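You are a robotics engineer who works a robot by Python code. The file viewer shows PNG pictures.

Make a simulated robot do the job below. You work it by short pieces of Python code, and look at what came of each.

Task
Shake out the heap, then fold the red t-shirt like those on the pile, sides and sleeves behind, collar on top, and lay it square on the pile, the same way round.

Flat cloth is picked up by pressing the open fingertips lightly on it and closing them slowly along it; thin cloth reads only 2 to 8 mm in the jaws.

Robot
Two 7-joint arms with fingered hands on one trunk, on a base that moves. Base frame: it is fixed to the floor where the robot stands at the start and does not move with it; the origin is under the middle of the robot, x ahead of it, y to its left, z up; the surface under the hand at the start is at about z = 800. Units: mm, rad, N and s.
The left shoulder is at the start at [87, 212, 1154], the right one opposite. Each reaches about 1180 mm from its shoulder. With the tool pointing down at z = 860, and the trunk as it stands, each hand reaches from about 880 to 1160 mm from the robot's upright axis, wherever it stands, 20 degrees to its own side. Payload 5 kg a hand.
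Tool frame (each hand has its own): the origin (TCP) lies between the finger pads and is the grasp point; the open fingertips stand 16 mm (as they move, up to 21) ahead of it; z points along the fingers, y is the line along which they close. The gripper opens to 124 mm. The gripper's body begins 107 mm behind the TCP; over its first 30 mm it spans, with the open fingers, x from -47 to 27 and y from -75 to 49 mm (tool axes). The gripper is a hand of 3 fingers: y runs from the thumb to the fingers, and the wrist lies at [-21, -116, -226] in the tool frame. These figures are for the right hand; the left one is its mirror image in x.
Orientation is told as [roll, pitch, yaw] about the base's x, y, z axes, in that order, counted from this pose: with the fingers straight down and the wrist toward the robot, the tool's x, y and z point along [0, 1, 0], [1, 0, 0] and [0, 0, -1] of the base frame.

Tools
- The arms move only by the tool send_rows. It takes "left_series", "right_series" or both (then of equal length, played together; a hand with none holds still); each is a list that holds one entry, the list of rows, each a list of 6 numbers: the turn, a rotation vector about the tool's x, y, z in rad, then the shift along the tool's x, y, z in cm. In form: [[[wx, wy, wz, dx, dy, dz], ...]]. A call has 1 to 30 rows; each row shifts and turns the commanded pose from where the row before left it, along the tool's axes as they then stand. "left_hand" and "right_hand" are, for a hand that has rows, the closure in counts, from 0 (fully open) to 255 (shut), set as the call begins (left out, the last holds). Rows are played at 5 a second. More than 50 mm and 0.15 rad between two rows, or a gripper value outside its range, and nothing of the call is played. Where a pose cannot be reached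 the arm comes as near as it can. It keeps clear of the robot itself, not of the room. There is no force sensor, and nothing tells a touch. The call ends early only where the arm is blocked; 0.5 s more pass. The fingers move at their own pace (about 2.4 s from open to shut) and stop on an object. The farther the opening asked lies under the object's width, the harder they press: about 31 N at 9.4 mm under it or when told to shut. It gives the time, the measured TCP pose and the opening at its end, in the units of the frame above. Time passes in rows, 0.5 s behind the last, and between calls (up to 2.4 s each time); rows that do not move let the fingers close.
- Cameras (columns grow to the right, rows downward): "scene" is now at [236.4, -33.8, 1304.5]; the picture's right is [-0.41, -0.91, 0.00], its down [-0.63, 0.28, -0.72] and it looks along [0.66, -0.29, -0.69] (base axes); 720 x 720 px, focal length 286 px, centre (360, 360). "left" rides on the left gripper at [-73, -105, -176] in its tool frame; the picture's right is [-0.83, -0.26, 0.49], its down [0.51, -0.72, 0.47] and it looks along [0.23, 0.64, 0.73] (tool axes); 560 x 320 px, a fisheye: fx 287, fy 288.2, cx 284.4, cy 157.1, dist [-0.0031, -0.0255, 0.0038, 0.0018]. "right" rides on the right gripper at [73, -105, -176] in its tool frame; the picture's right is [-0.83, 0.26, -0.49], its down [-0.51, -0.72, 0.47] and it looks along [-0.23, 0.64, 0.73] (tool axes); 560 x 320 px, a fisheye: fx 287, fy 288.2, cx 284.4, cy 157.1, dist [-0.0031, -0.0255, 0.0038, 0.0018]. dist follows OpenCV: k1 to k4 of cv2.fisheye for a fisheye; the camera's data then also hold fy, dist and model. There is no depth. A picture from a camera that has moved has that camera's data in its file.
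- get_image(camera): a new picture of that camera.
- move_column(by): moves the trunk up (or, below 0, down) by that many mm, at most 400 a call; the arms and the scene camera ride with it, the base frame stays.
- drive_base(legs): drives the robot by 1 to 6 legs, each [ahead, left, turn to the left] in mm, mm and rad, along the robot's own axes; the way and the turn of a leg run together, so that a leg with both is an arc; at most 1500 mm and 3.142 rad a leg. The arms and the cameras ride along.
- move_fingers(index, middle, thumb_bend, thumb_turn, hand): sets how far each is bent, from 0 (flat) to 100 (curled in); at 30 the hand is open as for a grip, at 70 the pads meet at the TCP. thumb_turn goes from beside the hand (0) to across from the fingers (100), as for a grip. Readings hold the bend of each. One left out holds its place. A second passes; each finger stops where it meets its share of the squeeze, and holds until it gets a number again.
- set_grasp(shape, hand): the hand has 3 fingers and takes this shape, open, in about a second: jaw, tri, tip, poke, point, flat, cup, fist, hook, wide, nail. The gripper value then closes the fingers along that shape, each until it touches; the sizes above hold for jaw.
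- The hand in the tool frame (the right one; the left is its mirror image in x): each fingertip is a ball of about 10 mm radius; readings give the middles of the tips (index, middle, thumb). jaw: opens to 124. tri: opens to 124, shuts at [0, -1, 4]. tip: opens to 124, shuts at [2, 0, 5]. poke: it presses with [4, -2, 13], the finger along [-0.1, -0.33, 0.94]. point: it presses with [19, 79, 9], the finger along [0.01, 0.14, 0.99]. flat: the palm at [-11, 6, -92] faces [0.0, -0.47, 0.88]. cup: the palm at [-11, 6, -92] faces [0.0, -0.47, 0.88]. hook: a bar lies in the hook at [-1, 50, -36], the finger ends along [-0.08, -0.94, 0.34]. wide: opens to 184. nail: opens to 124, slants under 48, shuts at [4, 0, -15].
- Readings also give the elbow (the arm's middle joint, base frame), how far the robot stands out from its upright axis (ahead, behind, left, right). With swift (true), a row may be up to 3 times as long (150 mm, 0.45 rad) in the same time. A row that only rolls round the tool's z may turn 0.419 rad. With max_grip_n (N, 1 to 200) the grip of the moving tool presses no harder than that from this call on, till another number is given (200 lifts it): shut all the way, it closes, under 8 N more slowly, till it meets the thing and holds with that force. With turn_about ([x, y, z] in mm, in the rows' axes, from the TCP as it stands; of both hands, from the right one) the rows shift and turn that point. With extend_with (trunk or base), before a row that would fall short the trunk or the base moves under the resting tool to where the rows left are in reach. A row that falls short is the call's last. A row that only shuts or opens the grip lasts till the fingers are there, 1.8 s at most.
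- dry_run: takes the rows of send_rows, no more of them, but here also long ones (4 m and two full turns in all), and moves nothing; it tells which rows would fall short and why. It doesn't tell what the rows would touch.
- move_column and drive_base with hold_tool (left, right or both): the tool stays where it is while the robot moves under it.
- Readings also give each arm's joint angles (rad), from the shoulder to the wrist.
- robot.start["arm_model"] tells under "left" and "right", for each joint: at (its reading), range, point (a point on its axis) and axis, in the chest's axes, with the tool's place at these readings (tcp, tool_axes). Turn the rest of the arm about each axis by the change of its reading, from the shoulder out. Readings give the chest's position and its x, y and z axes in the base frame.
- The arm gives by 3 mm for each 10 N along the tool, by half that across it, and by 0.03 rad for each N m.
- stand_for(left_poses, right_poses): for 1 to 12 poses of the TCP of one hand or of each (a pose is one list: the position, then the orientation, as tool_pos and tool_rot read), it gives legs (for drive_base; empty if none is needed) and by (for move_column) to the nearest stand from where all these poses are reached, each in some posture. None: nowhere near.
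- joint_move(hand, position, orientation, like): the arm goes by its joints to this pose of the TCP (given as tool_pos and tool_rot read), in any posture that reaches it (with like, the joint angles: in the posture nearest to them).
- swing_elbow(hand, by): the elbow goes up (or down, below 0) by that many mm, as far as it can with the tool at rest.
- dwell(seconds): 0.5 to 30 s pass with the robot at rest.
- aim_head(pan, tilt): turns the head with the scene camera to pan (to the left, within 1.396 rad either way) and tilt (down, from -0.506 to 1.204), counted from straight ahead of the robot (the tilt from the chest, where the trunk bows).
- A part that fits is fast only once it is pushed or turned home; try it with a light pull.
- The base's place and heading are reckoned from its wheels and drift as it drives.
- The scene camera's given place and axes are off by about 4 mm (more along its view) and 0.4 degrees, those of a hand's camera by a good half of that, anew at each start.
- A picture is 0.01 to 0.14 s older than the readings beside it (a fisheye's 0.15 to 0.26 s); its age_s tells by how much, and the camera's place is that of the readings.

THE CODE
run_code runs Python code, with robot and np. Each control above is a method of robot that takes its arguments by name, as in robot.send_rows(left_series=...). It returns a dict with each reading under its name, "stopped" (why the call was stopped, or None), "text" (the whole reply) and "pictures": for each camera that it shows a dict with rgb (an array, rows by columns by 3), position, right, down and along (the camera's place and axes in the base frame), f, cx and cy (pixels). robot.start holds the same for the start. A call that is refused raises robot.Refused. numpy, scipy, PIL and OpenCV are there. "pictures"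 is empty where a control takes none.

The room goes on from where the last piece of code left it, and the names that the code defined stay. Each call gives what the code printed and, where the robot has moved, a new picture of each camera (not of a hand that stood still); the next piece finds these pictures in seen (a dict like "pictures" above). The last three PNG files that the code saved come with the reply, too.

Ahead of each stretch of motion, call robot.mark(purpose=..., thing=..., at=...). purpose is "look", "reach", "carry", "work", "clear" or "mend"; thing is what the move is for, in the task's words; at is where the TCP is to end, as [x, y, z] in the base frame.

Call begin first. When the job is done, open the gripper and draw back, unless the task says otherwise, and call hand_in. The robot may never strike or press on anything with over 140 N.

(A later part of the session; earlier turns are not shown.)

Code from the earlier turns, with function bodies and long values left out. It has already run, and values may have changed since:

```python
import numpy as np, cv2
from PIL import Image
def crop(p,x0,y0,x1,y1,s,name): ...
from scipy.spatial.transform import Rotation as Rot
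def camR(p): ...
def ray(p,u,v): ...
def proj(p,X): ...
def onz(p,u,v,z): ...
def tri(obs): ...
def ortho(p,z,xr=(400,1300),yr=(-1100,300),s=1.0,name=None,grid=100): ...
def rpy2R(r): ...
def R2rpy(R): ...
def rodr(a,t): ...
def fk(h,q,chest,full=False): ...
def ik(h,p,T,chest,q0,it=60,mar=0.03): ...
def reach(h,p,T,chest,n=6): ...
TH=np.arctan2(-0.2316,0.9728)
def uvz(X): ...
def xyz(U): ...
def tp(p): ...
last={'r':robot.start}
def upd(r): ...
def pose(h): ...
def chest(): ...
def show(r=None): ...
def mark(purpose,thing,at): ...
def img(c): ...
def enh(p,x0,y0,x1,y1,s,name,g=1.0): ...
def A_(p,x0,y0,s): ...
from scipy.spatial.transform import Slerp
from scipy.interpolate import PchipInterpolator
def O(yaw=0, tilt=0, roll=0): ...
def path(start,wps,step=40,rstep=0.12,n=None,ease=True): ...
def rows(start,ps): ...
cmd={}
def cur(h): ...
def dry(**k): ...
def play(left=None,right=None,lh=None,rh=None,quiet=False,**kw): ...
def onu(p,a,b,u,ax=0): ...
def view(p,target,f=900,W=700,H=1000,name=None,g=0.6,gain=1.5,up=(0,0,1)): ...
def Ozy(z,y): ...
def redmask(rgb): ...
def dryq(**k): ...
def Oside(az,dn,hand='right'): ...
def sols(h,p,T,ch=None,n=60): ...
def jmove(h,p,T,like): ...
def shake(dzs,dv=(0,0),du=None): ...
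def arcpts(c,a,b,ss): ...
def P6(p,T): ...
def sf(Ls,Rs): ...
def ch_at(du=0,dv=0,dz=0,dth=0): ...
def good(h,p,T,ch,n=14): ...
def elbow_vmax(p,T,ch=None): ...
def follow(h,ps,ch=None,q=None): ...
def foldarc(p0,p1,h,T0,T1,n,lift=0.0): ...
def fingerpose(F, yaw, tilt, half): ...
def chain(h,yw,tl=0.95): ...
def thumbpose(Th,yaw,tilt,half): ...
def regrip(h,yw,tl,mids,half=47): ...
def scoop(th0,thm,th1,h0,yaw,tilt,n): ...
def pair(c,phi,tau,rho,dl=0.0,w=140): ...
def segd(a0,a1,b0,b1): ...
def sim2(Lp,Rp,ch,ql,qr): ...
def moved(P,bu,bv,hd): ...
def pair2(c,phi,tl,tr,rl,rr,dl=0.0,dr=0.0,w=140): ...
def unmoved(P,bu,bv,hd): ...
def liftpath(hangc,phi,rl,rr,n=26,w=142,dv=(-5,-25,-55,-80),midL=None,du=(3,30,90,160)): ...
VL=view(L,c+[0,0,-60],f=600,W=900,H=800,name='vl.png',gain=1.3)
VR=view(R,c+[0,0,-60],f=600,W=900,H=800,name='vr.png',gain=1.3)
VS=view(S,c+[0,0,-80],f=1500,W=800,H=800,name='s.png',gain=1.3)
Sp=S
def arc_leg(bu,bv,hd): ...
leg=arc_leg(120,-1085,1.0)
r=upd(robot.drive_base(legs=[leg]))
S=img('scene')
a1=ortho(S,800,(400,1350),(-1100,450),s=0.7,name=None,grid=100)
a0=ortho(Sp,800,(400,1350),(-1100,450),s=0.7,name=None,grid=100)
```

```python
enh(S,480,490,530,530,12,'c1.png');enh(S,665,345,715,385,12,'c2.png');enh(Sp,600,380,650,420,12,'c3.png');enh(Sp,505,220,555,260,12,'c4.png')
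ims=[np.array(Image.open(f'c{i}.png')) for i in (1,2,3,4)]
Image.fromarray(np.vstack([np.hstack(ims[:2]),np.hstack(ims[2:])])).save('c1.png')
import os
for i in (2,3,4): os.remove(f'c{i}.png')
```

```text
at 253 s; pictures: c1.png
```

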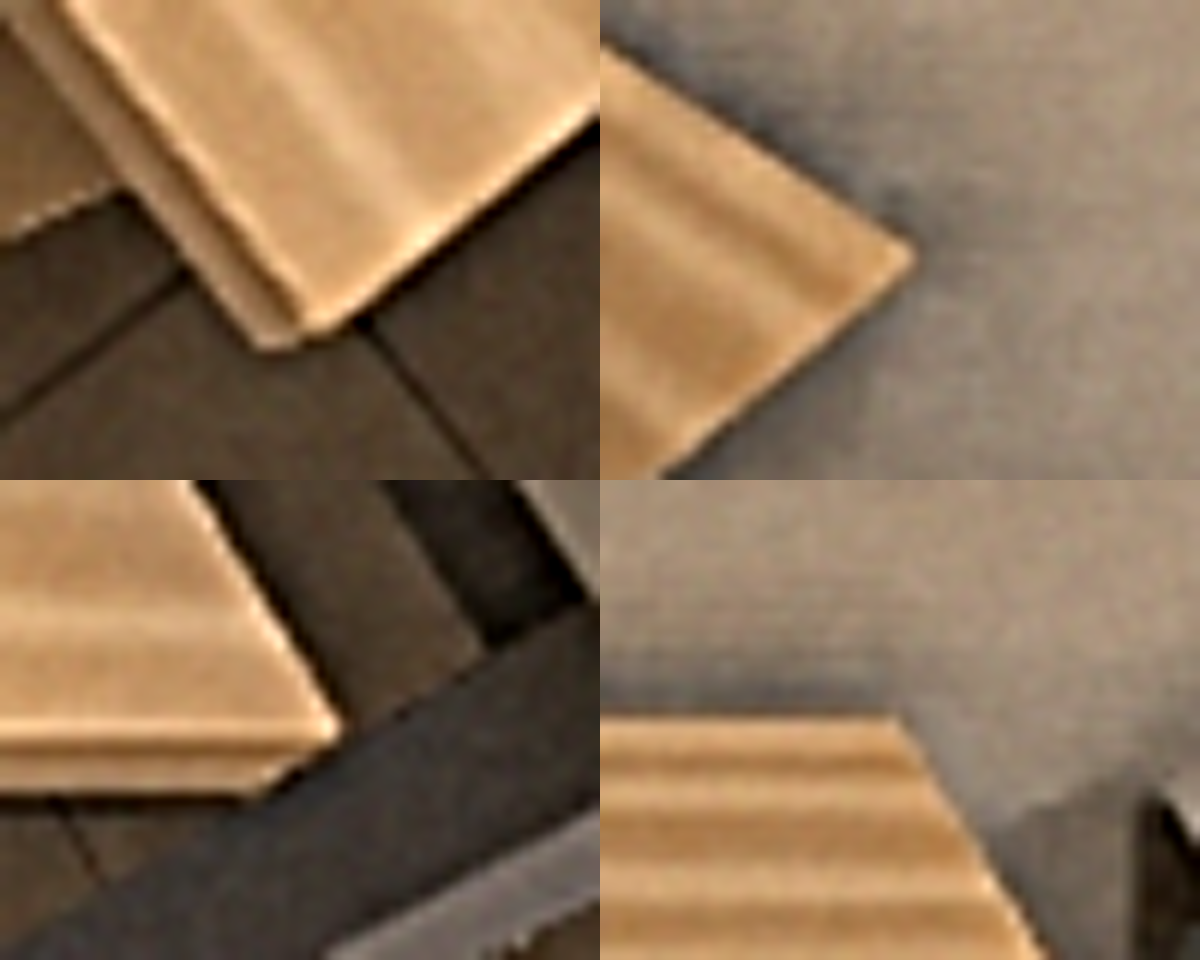

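```python
px=lambda x0,y0,s,x,y:(x0+x/s-0.5,y0+y/s-0.5)
A1=onz(S,*px(480,490,12,312,338),800);B1=onz(S,*px(665,345,12,322,255),800)
A0=onz(Sp,*px(600,380,12,348,260),800);B0=onz(Sp,*px(505,220,12,297,235),800)
print(A0,B0,A1,B1)
ang=np.arctan2(*(B1-A1)[[1,0]])-np.arctan2(*(B0-A0)[[1,0]]);print(np.degrees(ang))
Rg=Rot.from_euler('z',ang).as_matrix();tg=(A1+B1)/2-Rg@((A0+B0)/2)
Sq=dict(Sp);Sq['position']=Rg@Sp['position']+tg
for k in ('right','down','along'): Sq[k]=Rg@Sp[k]
for nm,p1,p0 in [('near collar corner',(163,345),(272,603)),('near bottom',(560,750),(928,572)),('far collar',(565,152),(195,145)),('far bottom',(965,505),(785,143)),('neck low',(440,338),(395,370))]:
    print(nm,tri([(S,*px(360,270,8,*p1)),(Sq,*px(375,295,8,*p0))]))
print(Rg@np.array([685,-545,852])+tg)
S24=S
```

```text
[  518.71713335 -1006.62710043   800.        ] [ 1243.73894219 -1013.5767595    800.        ] [ 506.51716653 -995.13722827  800.        ] [1227.97851708 -977.404185    800.        ]
1.9571978132090369
near collar corner (array([ 550.7, -434.6,  858.7]), [np.float64(2.8), np.float64(2.8)])
near bottom (array([ 570.4, -643.9,  853.2]), [np.float64(2.1), np.float64(2.1)])
far collar (array([ 743. , -421.5,  860.3]), [np.float64(0.3), np.float64(0.3)])
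far bottom (array([ 749. , -633. ,  861.6]), [np.float64(0.4), np.float64(0.4)])
neck low (array([ 639.8, -481.7,  862. ]), [np.float64(0.6), np.float64(0.6)])
[ 655.24969855 -528.14186524  852.        ]
at 253 s; pictures: none, as the robot has not moved
```

```python
PHI=1.623;ax=np.array([np.cos(PHI),np.sin(PHI),0]);wv=np.array([-np.sin(PHI),np.cos(PHI),0])
PB=np.array([661,-650,0.])   # centre of the pile's bottom edge
def G(s,z,w=-5): return PB+ax*s+wv*w+[0,0,z]
t=pair2(G(10,1025),PHI,0,0,0.6,0.45,w=142)
mid=pair2((600,-570,1085),1.58,0,0,0.6,0.45,w=142)
Lp=path(cur('left'),[mid[0],t[0]],n=11);Rp=path(cur('right'),[mid[1],t[1]],n=11)
ql0=np.array(last['r']['left_joint angles']);qr0=np.array(last['r']['right_joint angles'])
for tau in (-0.6,-0.8,-0.9):
    m=pair2(G(110,975),PHI,tau/2,tau/2,0.6,0.45,w=142);f=pair2(G(162,888),PHI,tau,tau,0.6,0.45,w=142)
    L2=path(t[0],[m[0],f[0]],n=10);R2=path(t[1],[m[1],f[1]],n=10)
    o=sim2(Lp+L2,Rp+R2,chest(),ql0,qr0)
    print(tau,'e %.3f ml %.2f mr %.2f'%(max(x['e'] for x in o),min(x['ml'] for x in o),min(x['mr'] for x in o)),o[-1]['ql'].round(2),o[-1]['qr'].round(2),dryq(left=Lp+L2,right=Rp+R2))
d=dryq(left=Lp,right=Rp);print(d)
if 'every row' in d:
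    mark('carry','red t-shirt',G(10,1025))
    r=play(left=Lp,right=Rp)
    S=img('scene');L=img('left');R=img('right')
    c=(pose('left')[0]+pose('right')[0])/2
    VL=view(L,c+[0,0,-100],f=700,W=900,H=800,name='vl.png',gain=1.3)
    VR=view(R,c+[0,0,-100],f=700,W=900,H=800,name='vr.png',gain=1.3)
    VS=view(S,c+[0,20,-100],f=1400,W=900,H=800,name='s.png',gain=1.3)
```

```text
-0.6 e 0.000 ml 0.11 mr 0.63 [ 1.04  0.24 -0.74  1.67  0.61 -1.5   1.75] [ 1.87  0.54 -1.93  0.9   2.17 -1.24 -0.1 ] every row is in reach
-0.8 e 0.000 ml 0.11 mr 0.55 [ 1.03  0.2  -0.65  1.59  0.76 -1.55  1.71] [ 1.84  0.39 -1.97  0.65  2.18 -1.46 -0.1 ] every row is in reach
-0.9 e 0.000 ml 0.11 mr 0.41 [ 1.03  0.18 -0.6   1.54  0.83 -1.58  1.7 ] [ 1.81  0.28 -1.99  0.45  2.18 -1.59 -0.15] every row is in reach
every row is in reach
t 255.7 stopped None base [-127.2, -1078.9, 0.822] trunk [-488.0, 76.0]
left [ 594.8 -643.5 1024.1] [-0.6    0.002  1.625] w 8.9 elbow [ 111. -603.  975.] q [1.164, 0.14, -1.112, 2.094, 0.04, -1.892, 1.929]
right [ 735.8 -636.3 1025.4] [ 0.45  -0.005  1.625] w 0.0 elbow [  815. -1180.  1300.] q [1.984, 1.227, -1.796, 1.721, 2.136, -0.794, -0.206]
at 256 s; pictures: scene, right, left, vl.png, vr.png, s.png
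```

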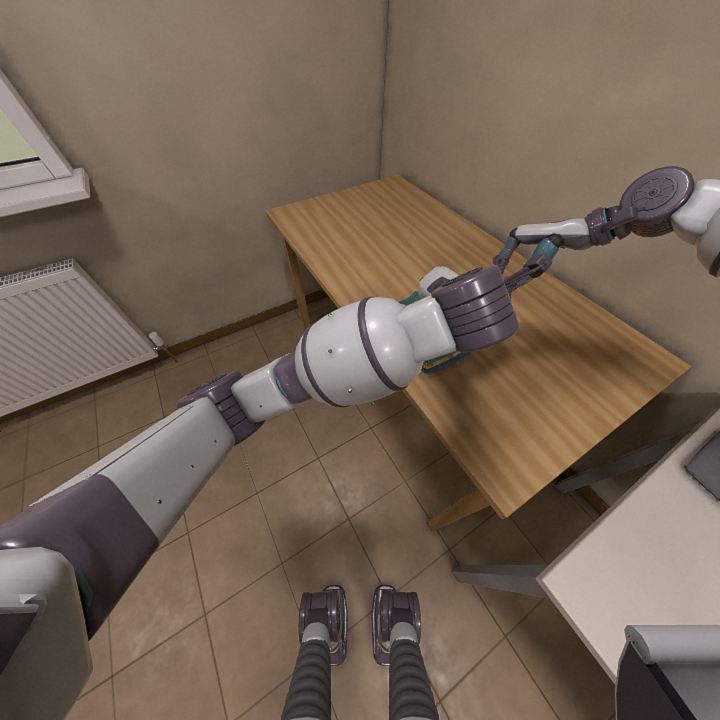

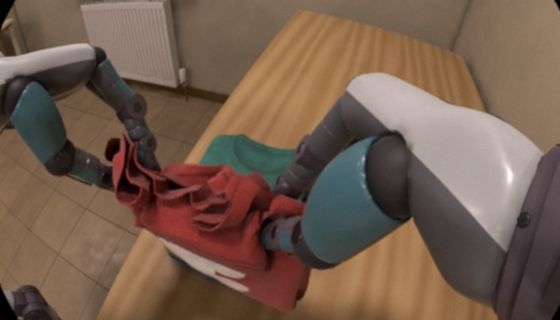

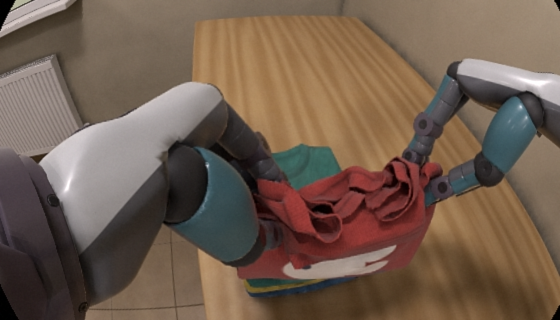

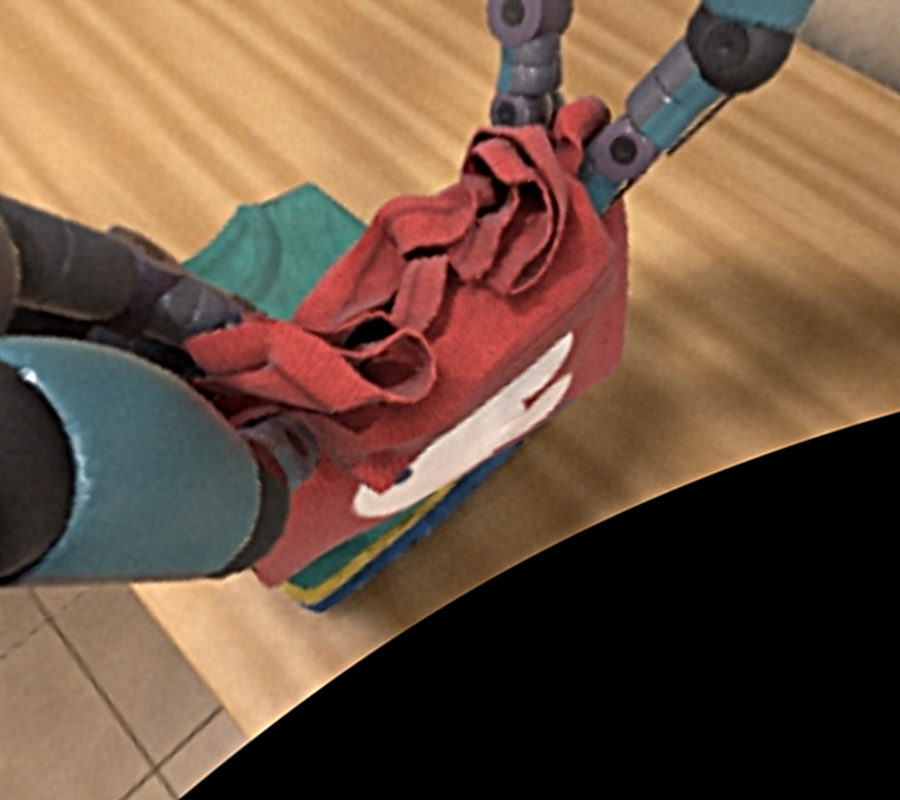

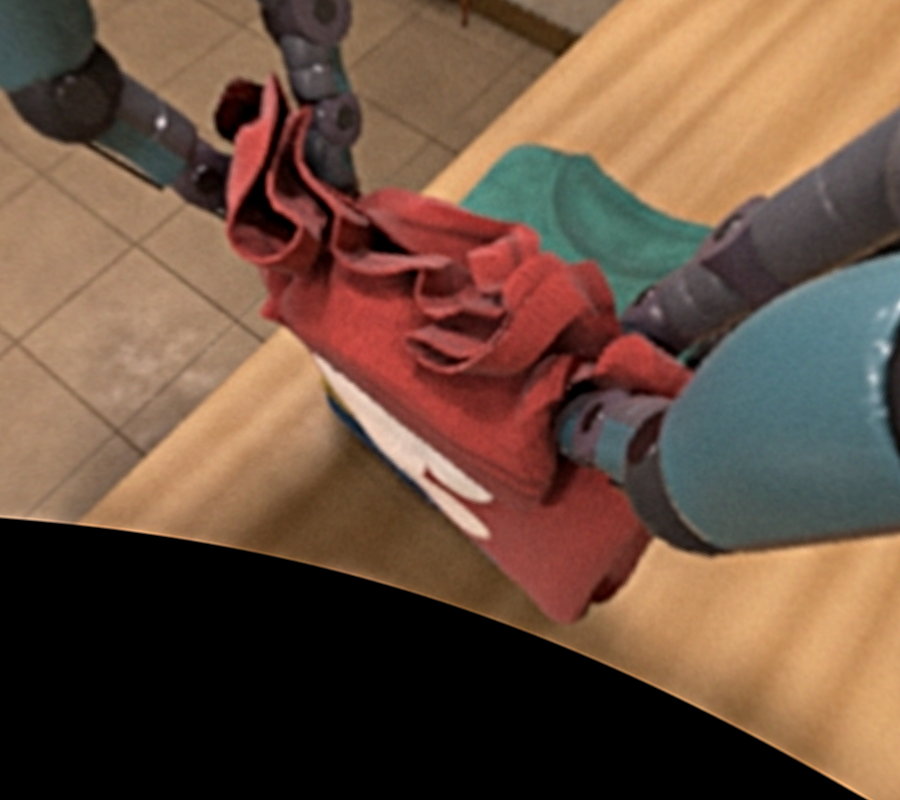

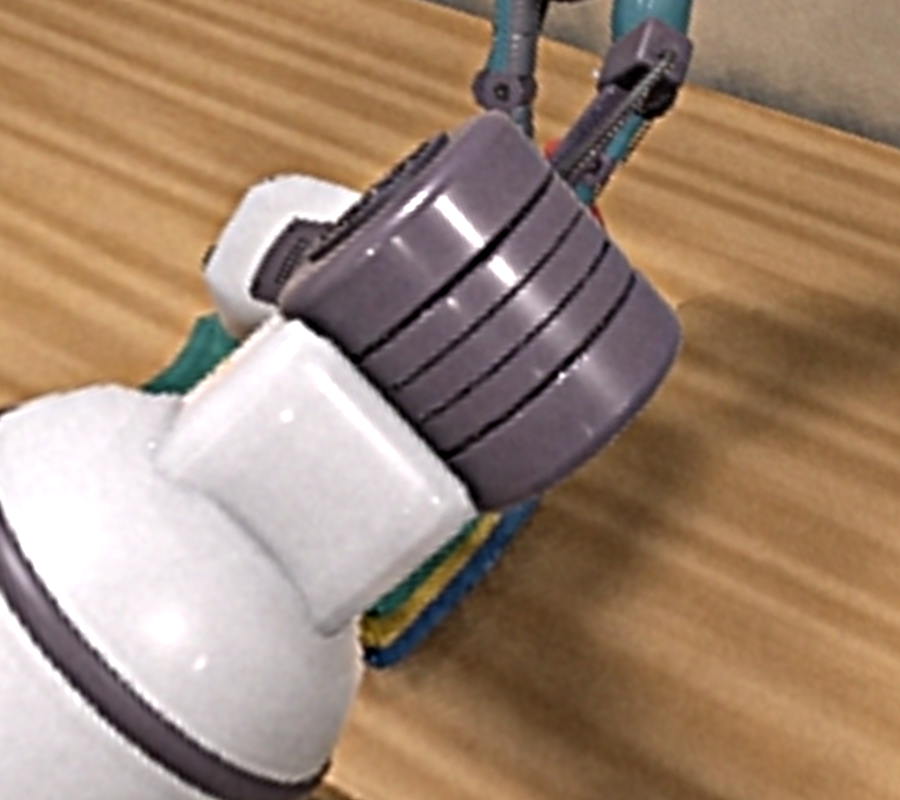

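```python
print(L['position'],R['position'])
print('pile near-bottom',onz(VL,290,584,855).round(),'far collar',onz(VL,312,184,858).round(),'near collar',onz(VR,520,146,858).round())
print('collar tips',onz(VL,243,207,860).round(),onz(VR,592,156,860).round())
print('red far corner',tri([(VL,620,370),(VR,570,622)]))
for z in (880,895,910): print(z,'near',onz(VL,272,588,z).round(),'far',onz(VL,620,370,z).round(),onz(VR,570,622,z).round(),'mid',onz(VL,440,485,z).round(),onz(VR,490,545,z).round())
print('eye-side flap tip',tri([(VL,385,490),(VR,265,317)]),'other',tri([(VL,618,262),(VR,540,500)]))
print('tail',tri([(VL,570,335),(VR,490,497)]),tri([(VL,570,376),(VR,488,537)]))
a=ortho(L,860,(480,860),(-760,-360),s=2,grid=50);b=ortho(R,860,(480,860),(-760,-360),s=2,grid=50)
Image.fromarray(np.hstack([a,b])).save('o.png')
```

```text
[ 561.35086262 -750.80370872 1211.5       ] [ 751.70603847 -742.0797745  1213.9       ]
pile near-bottom [ 559. -634.  855.] far collar [ 735. -428.  858.] near collar [ 560. -442.  858.]
collar tips [ 688. -415.  860.] [ 603. -420.  860.]
red far corner (array([ 766.6, -671.9,  872.8]), [np.float64(0.8), np.float64(0.8)])
880 near [ 552. -638.  880.] far [ 762. -673.  880.] [ 766. -674.  880.] mid [ 645. -655.  880.] [ 716. -670.  880.]
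895 near [ 553. -643.  895.] far [ 753. -676.  895.] [ 766. -677.  895.] mid [ 641. -659.  895.] [ 718. -673.  895.]
910 near [ 553. -649.  910.] far [ 744. -680.  910.] [ 765. -680.  910.] mid [ 637. -663.  910.] [ 719. -677.  910.]
eye-side flap tip (array([ 604. , -675.8,  981.8]), [np.float64(3.3), np.float64(3.3)]) other (array([ 731. , -669.5,  992.5]), [np.float64(2.8), np.float64(2.8)])
tail (array([ 712.4, -668.9,  957.9]), [np.float64(3.7), np.float64(3.7)]) (array([ 717.2, -672.7,  921.2]), [np.float64(4.2), np.float64(4.2)])
at 256 s; pictures: o.png
```

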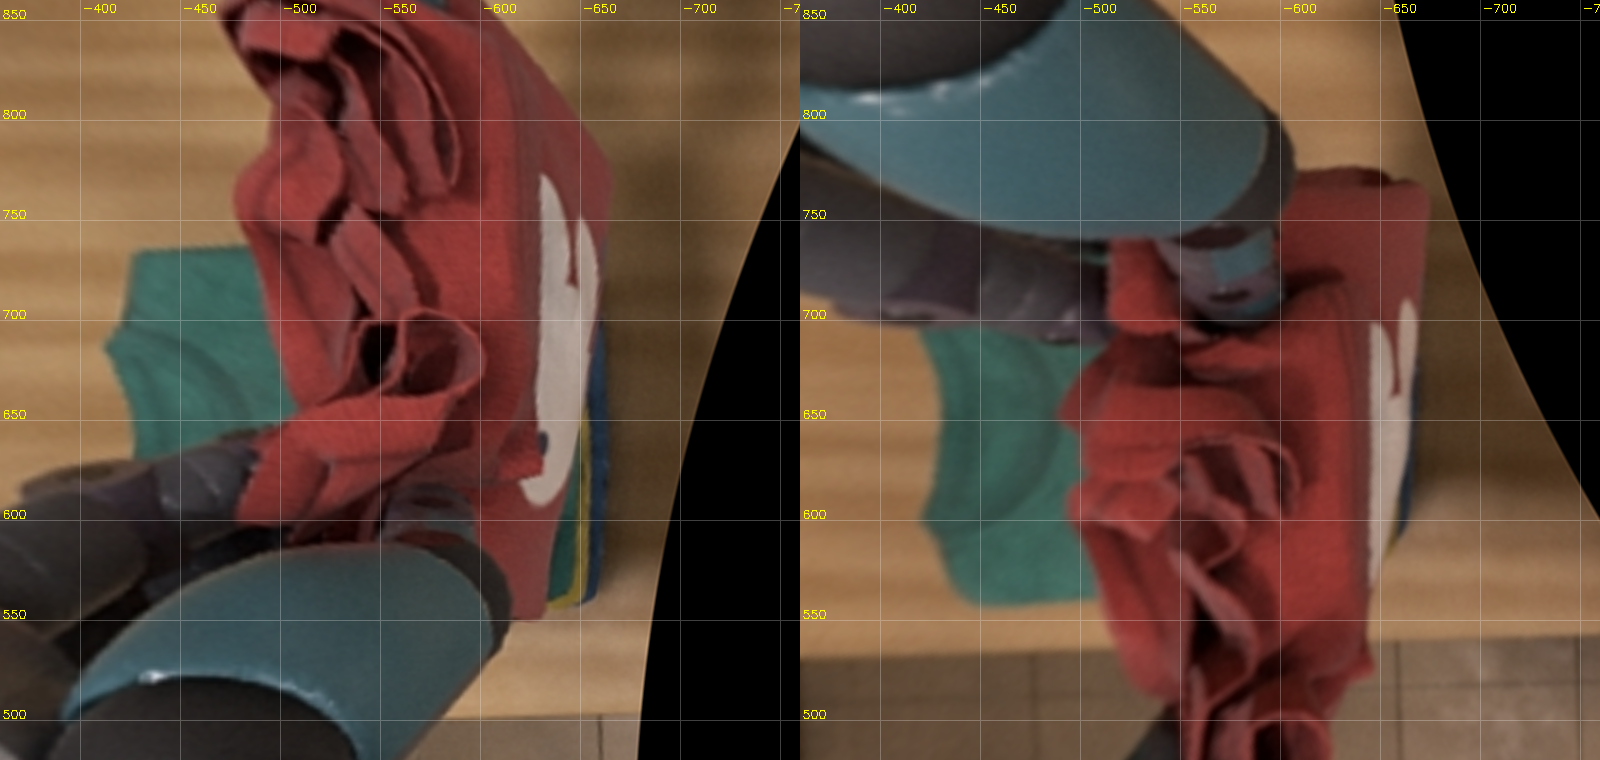

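```python
def GP(s,z,tau,w=2,dphi=0.0,rl=0.6,rr=0.45,wd=142):
    a,b=pair2(G(s,z,w),PHI+dphi,tau,tau,rl,rr,w=wd);return a,b
wp=[GP(20,1006,-0.05,dphi=0.05),GP(65,995,-0.22,dphi=0.07),GP(112,962,-0.48,dphi=0.08)]
def both(wp,n):
    out=[]
    for k,h in enumerate(('left','right')):
        s=cur(h);Ps=np.array([s[0]]+[x[k][0] for x in wp]);Rs=Rot.from_matrix([s[1]]+[x[k][1] for x in wp])
        C=np.array([(cur('left')[0]+cur('right')[0])/2]+[(x[0][0]+x[1][0])/2 for x in wp])
        d=np.maximum(np.linalg.norm(np.diff(C,axis=0),axis=1)/30,(Rs[:-1].inv()*Rs[1:]).magnitude()/0.1)+0.05;t=np.r_[0,np.cumsum(d)]
        q=np.arange(1,n+1)/n;q=np.clip((q-0.3*np.sin(2*np.pi*q)/(2*np.pi))*t[-1],0,t[-1])
        out.append(list(zip(PchipInterpolator(t,Ps)(q),Slerp(t,Rs)(q).as_matrix())))
    return out
Lp,Rp=both(wp,10);d=dryq(left=Lp,right=Rp);print(d)
def look3(tg,f=700):
    global S,L,R,VL,VR,VS
    S=img('scene');L=img('left');R=img('right')
    VL=view(L,tg,f=f,W=900,H=800,name='vl.png',gain=1.3);VR=view(R,tg,f=f,W=900,H=800,name='vr.png',gain=1.3);VS=view(S,tg,f=1700,W=900,H=800,name='s.png',gain=1.3)
if 'every row' in d:
    mark('carry','red t-shirt',G(155,900))
    r=play(left=Lp,right=Rp);look3([655,-570,890])
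```

```text
every row is in reach
t 258.6 stopped None base [-127.2, -1078.9, 0.822] trunk [-488.0, 76.0]
left [ 583.2 -547.3  962.2] [-0.604  0.476  1.7  ] w 7.0 elbow [  54. -603.  956.] q [1.079, 0.232, -0.824, 1.899, 0.469, -1.684, 1.955]
right [ 722.9 -529.1  961.4] [0.45 0.48 1.7 ] w 0.0 elbow [ 782. -952. 1301.] q [1.979, 0.74, -1.895, 1.22, 2.124, -1.185, -0.079]
at 259 s; pictures: scene, right, left, vl.png, vr.png, s.png
```

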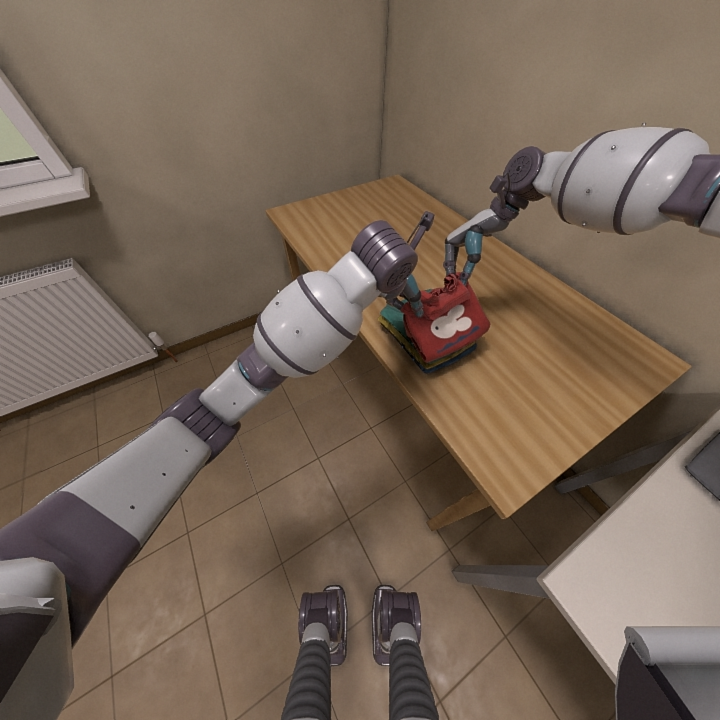

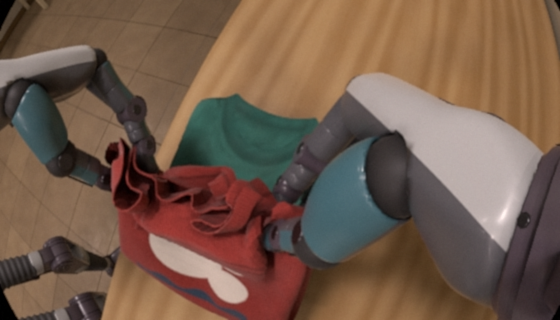

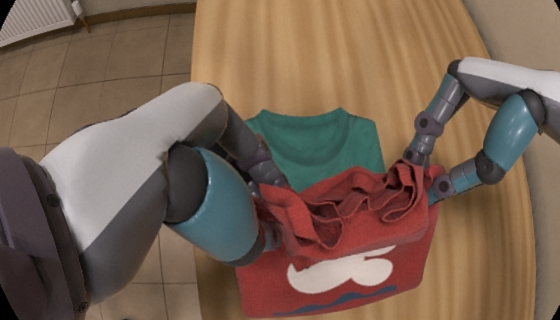

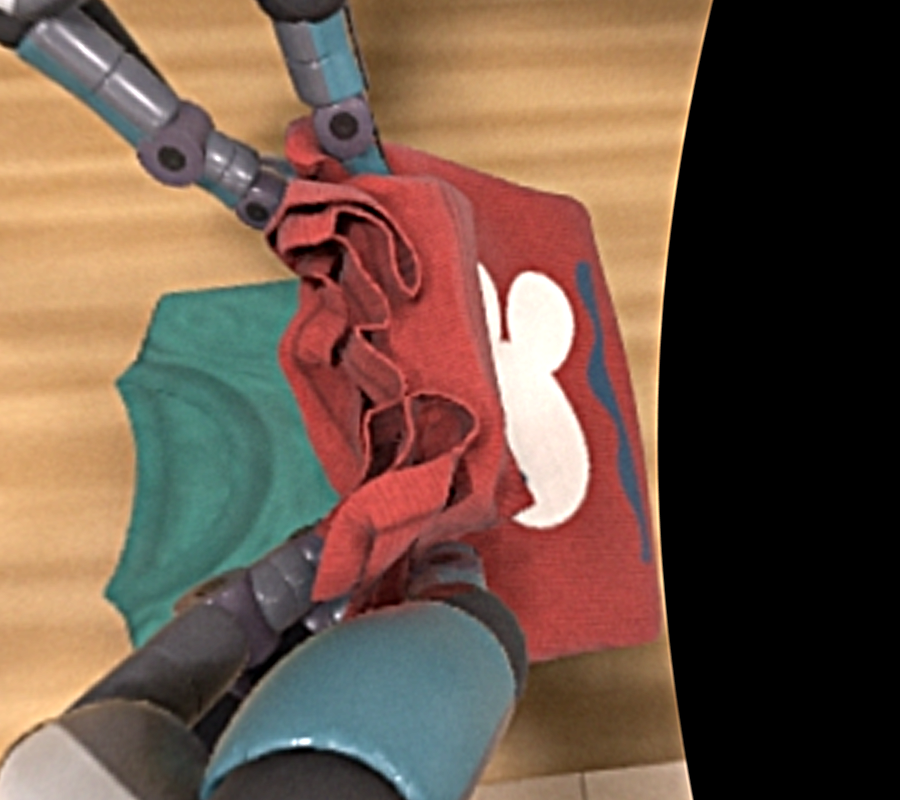

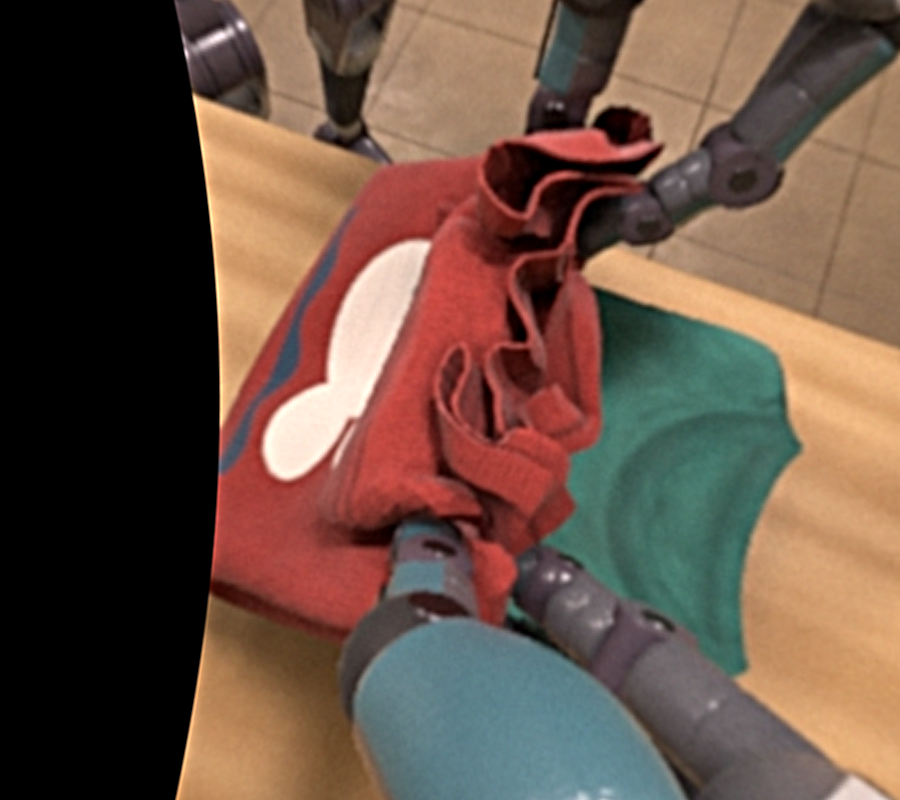

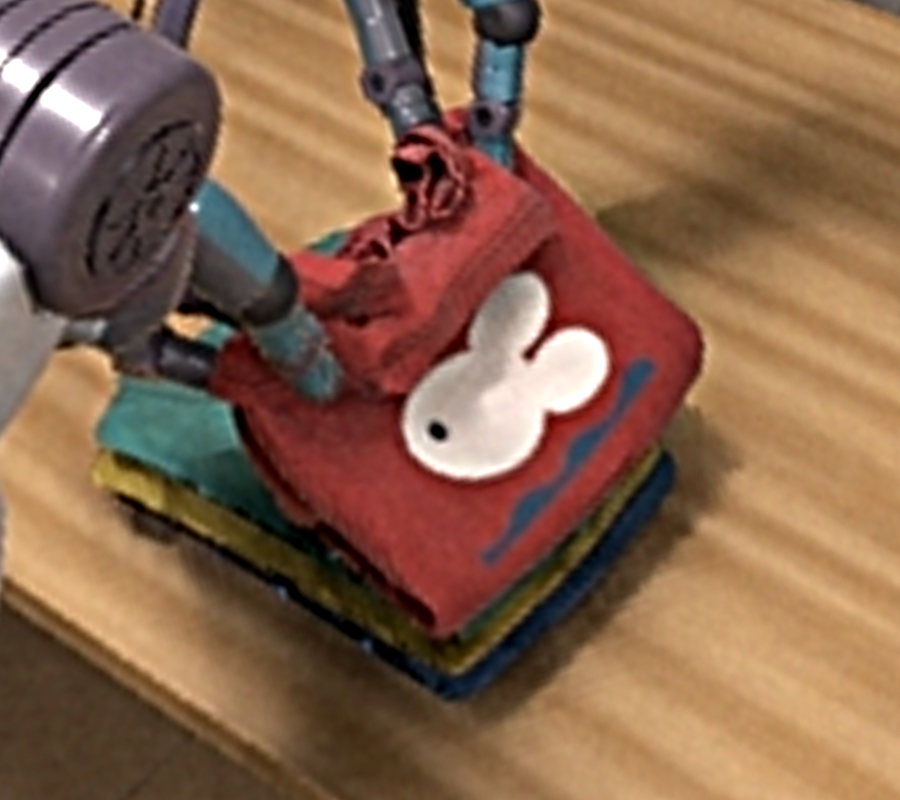

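```python
print('near',tri([(VS,436,632),(VL,659,636),(VR,383,168)]),tri([(VS,436,632),(VL,659,636)]))
print('far',tri([(VS,701,340),(VL,585,205)]))
print('wave',tri([(VS,486,560),(VL,647,560),(VR,354,212)]),tri([(VS,650,365),(VL,582,266)]))
print('pile tips',tri([(VL,107,594),(VR,801,447)]),tri([(VL,118,382),(VR,746,670)]),'near corner',tri([(VS,97,437),(VR,775,352)]))
print('green near-bottom by scene',onz(VS,462,645,852).round())
a=ortho(L,870,(480,860),(-760,-360),s=2,grid=50);b=ortho(S,870,(480,860),(-760,-360),s=2,grid=50)
Image.fromarray(np.hstack([a,b])).save('o.png')
```

```text
near (array([ 553. , -647.2,  879.2]), [np.float64(3.0), np.float64(2.2), np.float64(4.6)]) (array([ 550.8, -645.5,  882. ]), [np.float64(0.1), np.float64(0.1)])
far (array([ 750.5, -643.3,  897.7]), [np.float64(3.3), np.float64(3.3)])
wave (array([ 585.6, -645.2,  890.9]), [np.float64(3.0), np.float64(5.9), np.float64(5.3)]) (array([ 715. , -636.3,  902.9]), [np.float64(4.4), np.float64(4.4)])
pile tips (array([ 590.7, -405.1,  836.8]), [np.float64(1.7), np.float64(1.7)]) (array([ 701.7, -397.2,  830.9]), [np.float64(1.4), np.float64(1.4)]) near corner (array([ 556.1, -435.6,  856.3]), [np.float64(3.7), np.float64(3.7)])
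green near-bottom by scene [ 570. -644.  852.]
at 259 s; pictures: o.png
```

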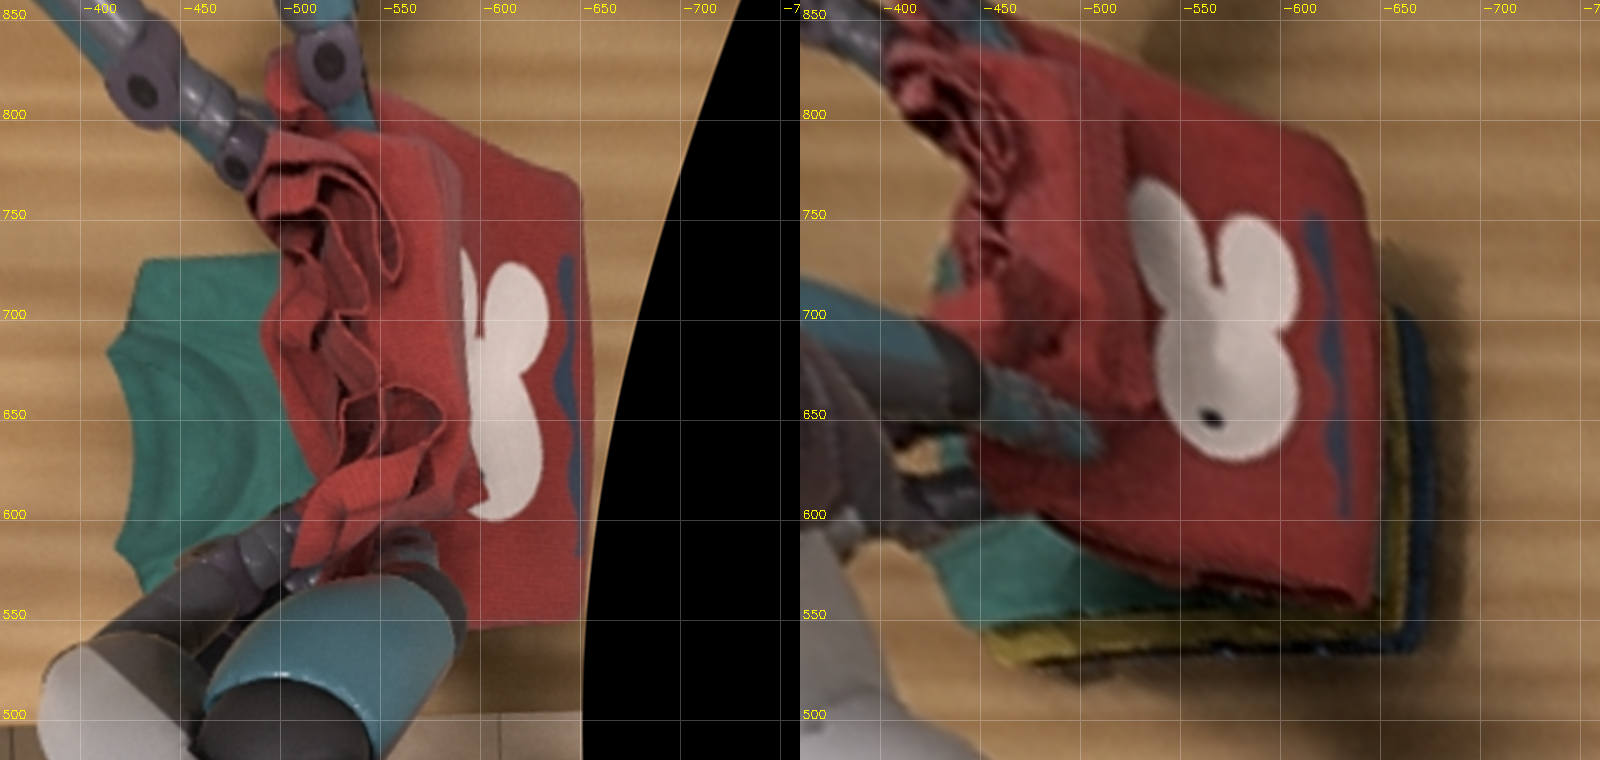

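```python
wp=[GP(139,928,-0.7,dphi=0.08),GP(155,897,-0.88,dphi=0.07)]
Lp,Rp=both(wp,7);d=dryq(left=Lp,right=Rp);print(d)
if 'every row' in d:
    r=play(left=Lp,right=Rp);look3([650,-540,880])
    print(last['r']['left_fingertips'],last['r']['right_fingertips'])
```

```text
every row is in reach
t 260.8 stopped None base [-127.2, -1079.0, 0.822] trunk [-488.0, 76.0]
left [ 581.5 -505.   900.5] [-0.609  0.873  1.686] w 5.5 elbow [  45. -617.  941.] q [1.021, 0.225, -0.651, 1.632, 0.806, -1.56, 1.829]
right [ 720.8 -488.   896.9] [0.454 0.876 1.697] w 0.0 elbow [ 667. -792. 1236.] q [1.84, 0.319, -1.99, 0.557, 2.162, -1.566, -0.157]
[[-7.6, 8.1, 3.0], [16.5, 18.6, 6.3], [15.0, -10.7, 0.6]] [[7.9, 8.7, 6.0], [-16.1, 6.4, 3.7], [0.3, -17.4, 4.1]]
at 261 s; pictures: scene, right, left, vl.png, vr.png, s.png
```

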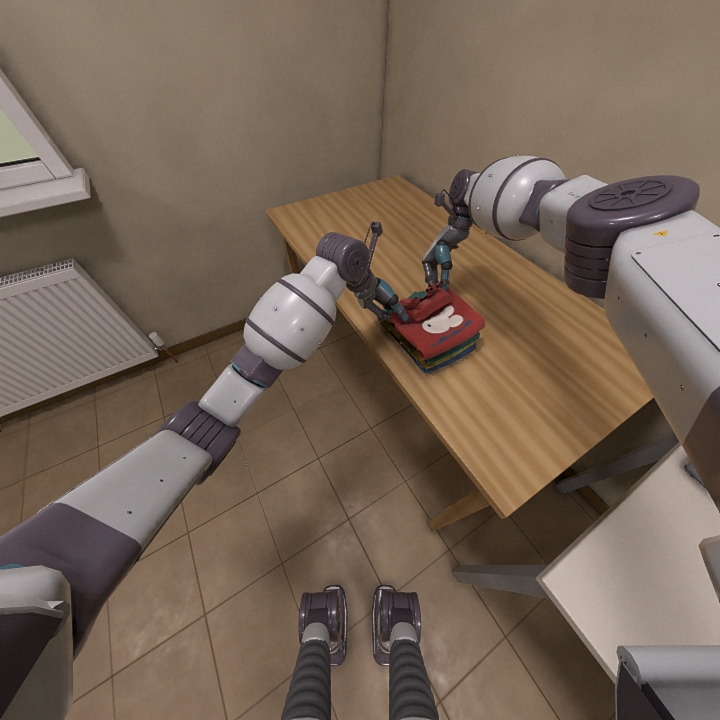

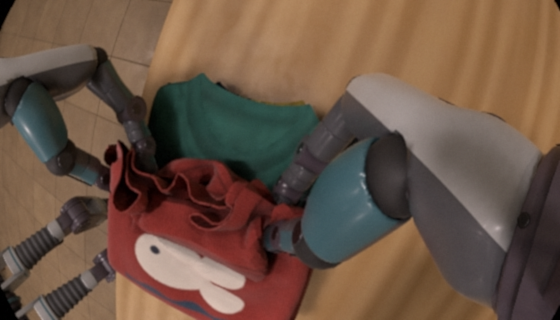

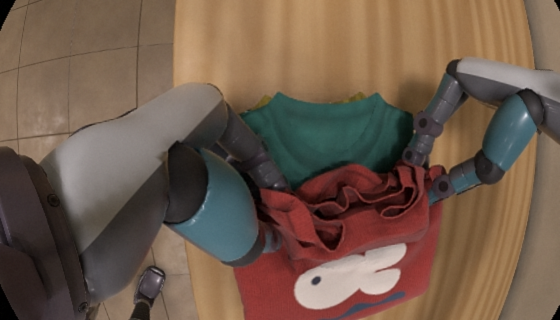

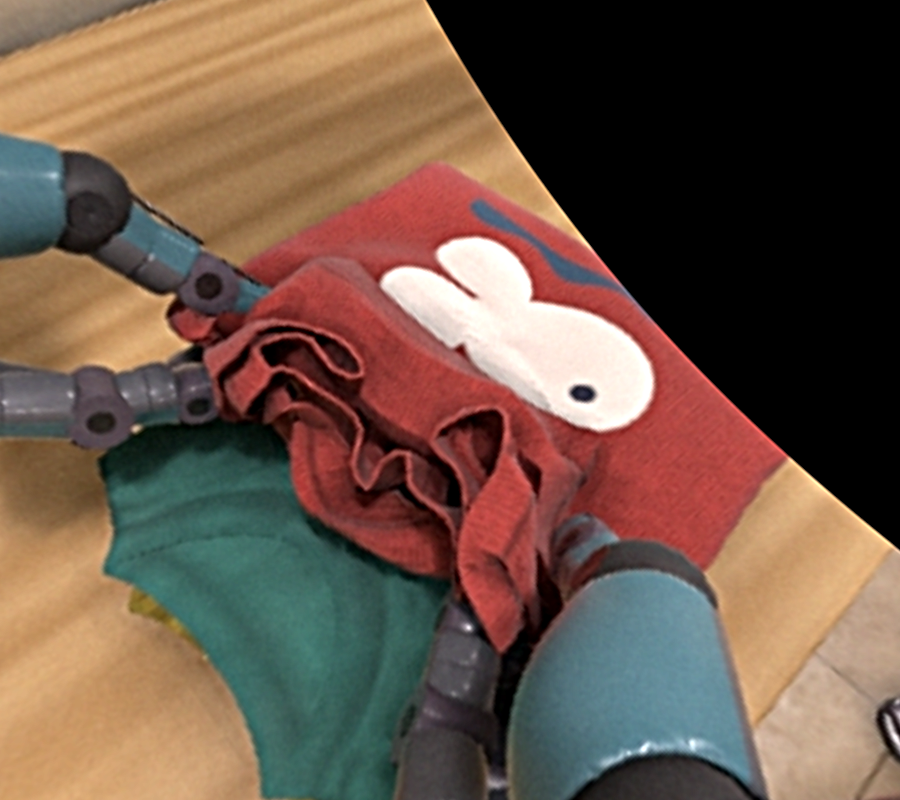

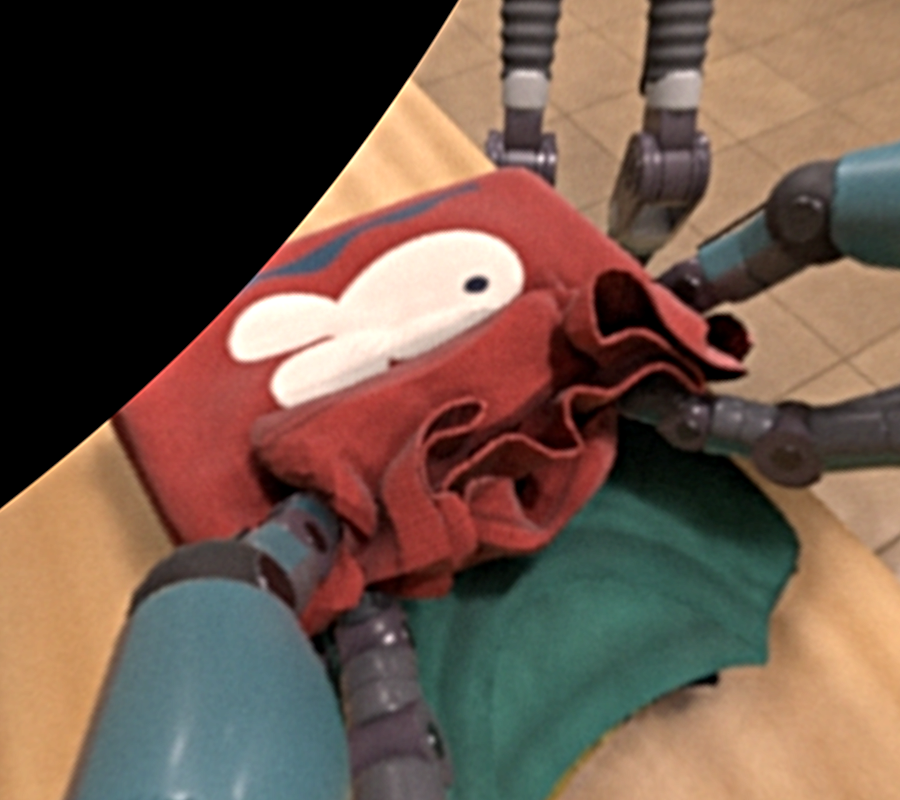

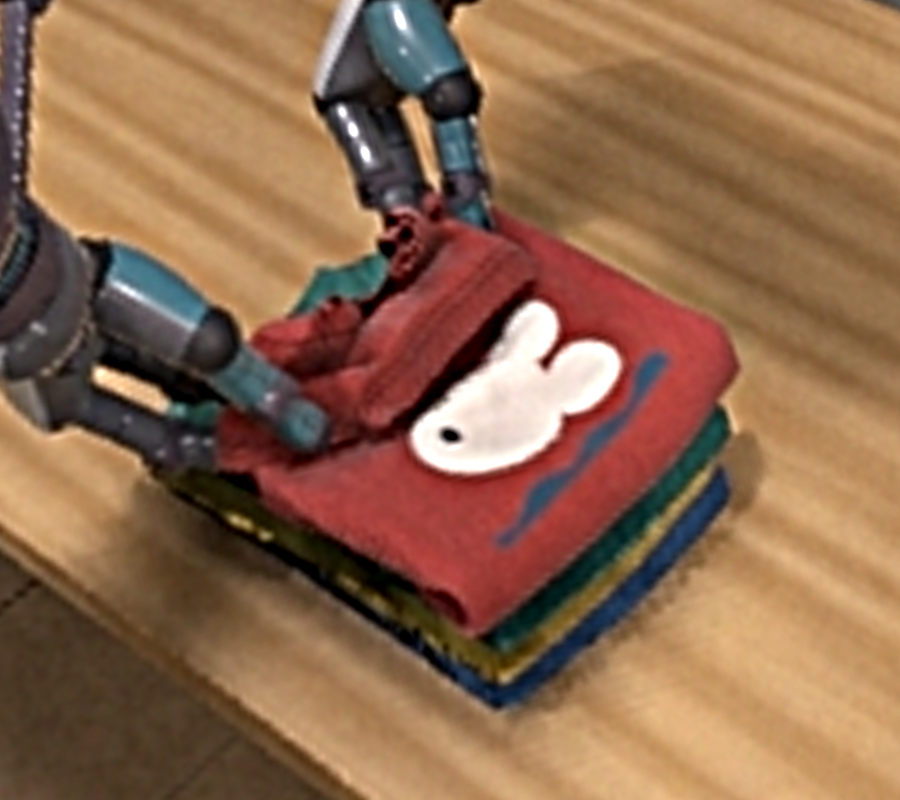

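```python
def rel(h,sg,dh,tau2):
    p,T=cur(h);p=p+[0,0,2 if h=='left' else 0]
    ps=[(p-T[:,1]*dh*a,T) for a in (0.25,0.55,0.85,1.0)]
    p1=ps[-1][0];out=-sg*wv
    rho=-0.6 if h=='left' else 0.45
    T1=O(PHI+0.07,-0.8,rho);T2=O(PHI+0.07,-0.62,rho);T3=O(PHI,tau2,rho*0.85)
    ps+=path((p1,T),[(p1+ax*22+out*10+[0,0,4],T1),(p1+ax*48+out*20+[0,0,18],T2),(p1+ax*66+out*26+[0,0,60],T3)],n=9)
    return ps
Lp=rel('left',-1,19,-0.35);Rp=rel('right',1,21,-0.35)
o=sim2(Lp,Rp,chest(),np.array(last['r']['left_joint angles']),np.array(last['r']['right_joint angles']))
print([round(x['qr'][3],2) for x in o],max(x['e'] for x in o))
for a,b in zip(Lp,Rp): print((a[0]+a[1]@[0,32,5]).round(),(a[0]+a[1]@[0,-32,4]).round(),(b[0]+b[1]@[0,32,5]).round(),(b[0]+b[1]@[0,-32,4]).round())
d=dryq(left=Lp,right=Rp);print(d)
if 'every row' in d:
    mark('clear','red t-shirt',Rp[-1][0])
    r=play(left=Lp,right=Rp,lh=165,rh=165);look3([650,-520,880])
```

```text
[np.float64(0.57), np.float64(0.61), np.float64(0.65), np.float64(0.67), np.float64(0.61), np.float64(0.58), np.float64(0.59), np.float64(0.63), np.float64(0.7), np.float64(0.78), np.float64(0.85), np.float64(0.91), np.float64(0.97)] 0.0009510003586892102
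[ 582. -490.  875.] [ 586. -529.  925.] [ 718. -473.  874.] [ 723. -513.  923.]
[ 582. -493.  880.] [ 586. -533.  930.] [ 718. -477.  878.] [ 723. -517.  928.]
[ 582. -497.  884.] [ 587. -537.  934.] [ 719. -481.  883.] [ 724. -521.  933.]
[ 583. -499.  886.] [ 587. -538.  936.] [ 719. -483.  886.] [ 724. -523.  936.]
[ 574. -482.  890.] [ 579. -524.  937.] [ 725. -467.  889.] [ 730. -509.  937.]
[ 569. -469.  894.] [ 574. -514.  939.] [ 729. -453.  893.] [ 735. -498.  939.]
[ 564. -457.  900.] [ 569. -505.  942.] [ 732. -441.  899.] [ 738. -489.  941.]
[ 560. -447.  908.] [ 566. -498.  947.] [ 735. -431.  906.] [ 741. -481.  945.]
[ 557. -439.  917.] [ 563. -493.  952.] [ 737. -423.  915.] [ 743. -476.  950.]
[ 555. -433.  927.] [ 560. -488.  959.] [ 739. -416.  925.] [ 744. -471.  957.]
[ 554. -428.  938.] [ 558. -485.  966.] [ 741. -410.  936.] [ 745. -467.  965.]
[ 553. -424.  948.] [ 557. -483.  974.] [ 742. -407.  947.] [ 746. -465.  973.]
[ 553. -423.  959.] [ 556. -483.  981.] [ 742. -404.  958.] [ 746. -464.  981.]
every row is in reach
t 264.4 stopped None base [-127.2, -1078.9, 0.822] trunk [-488.0, 76.0]
left [ 552.7 -452.5  974.1] [-0.508  0.351  1.623] w 44.0 elbow [  29. -556.  999.] q [1.185, 0.325, -0.808, 1.789, 0.552, -1.635, 1.717]
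right [ 745.3 -433.5  974. ] [0.386 0.348 1.625] w 43.7 elbow [ 751. -890. 1293.] q [1.953, 0.597, -1.848, 0.974, 2.142, -1.121, -0.155]
at 264 s; pictures: scene, right, left, vl.png, vr.png, s.png
```

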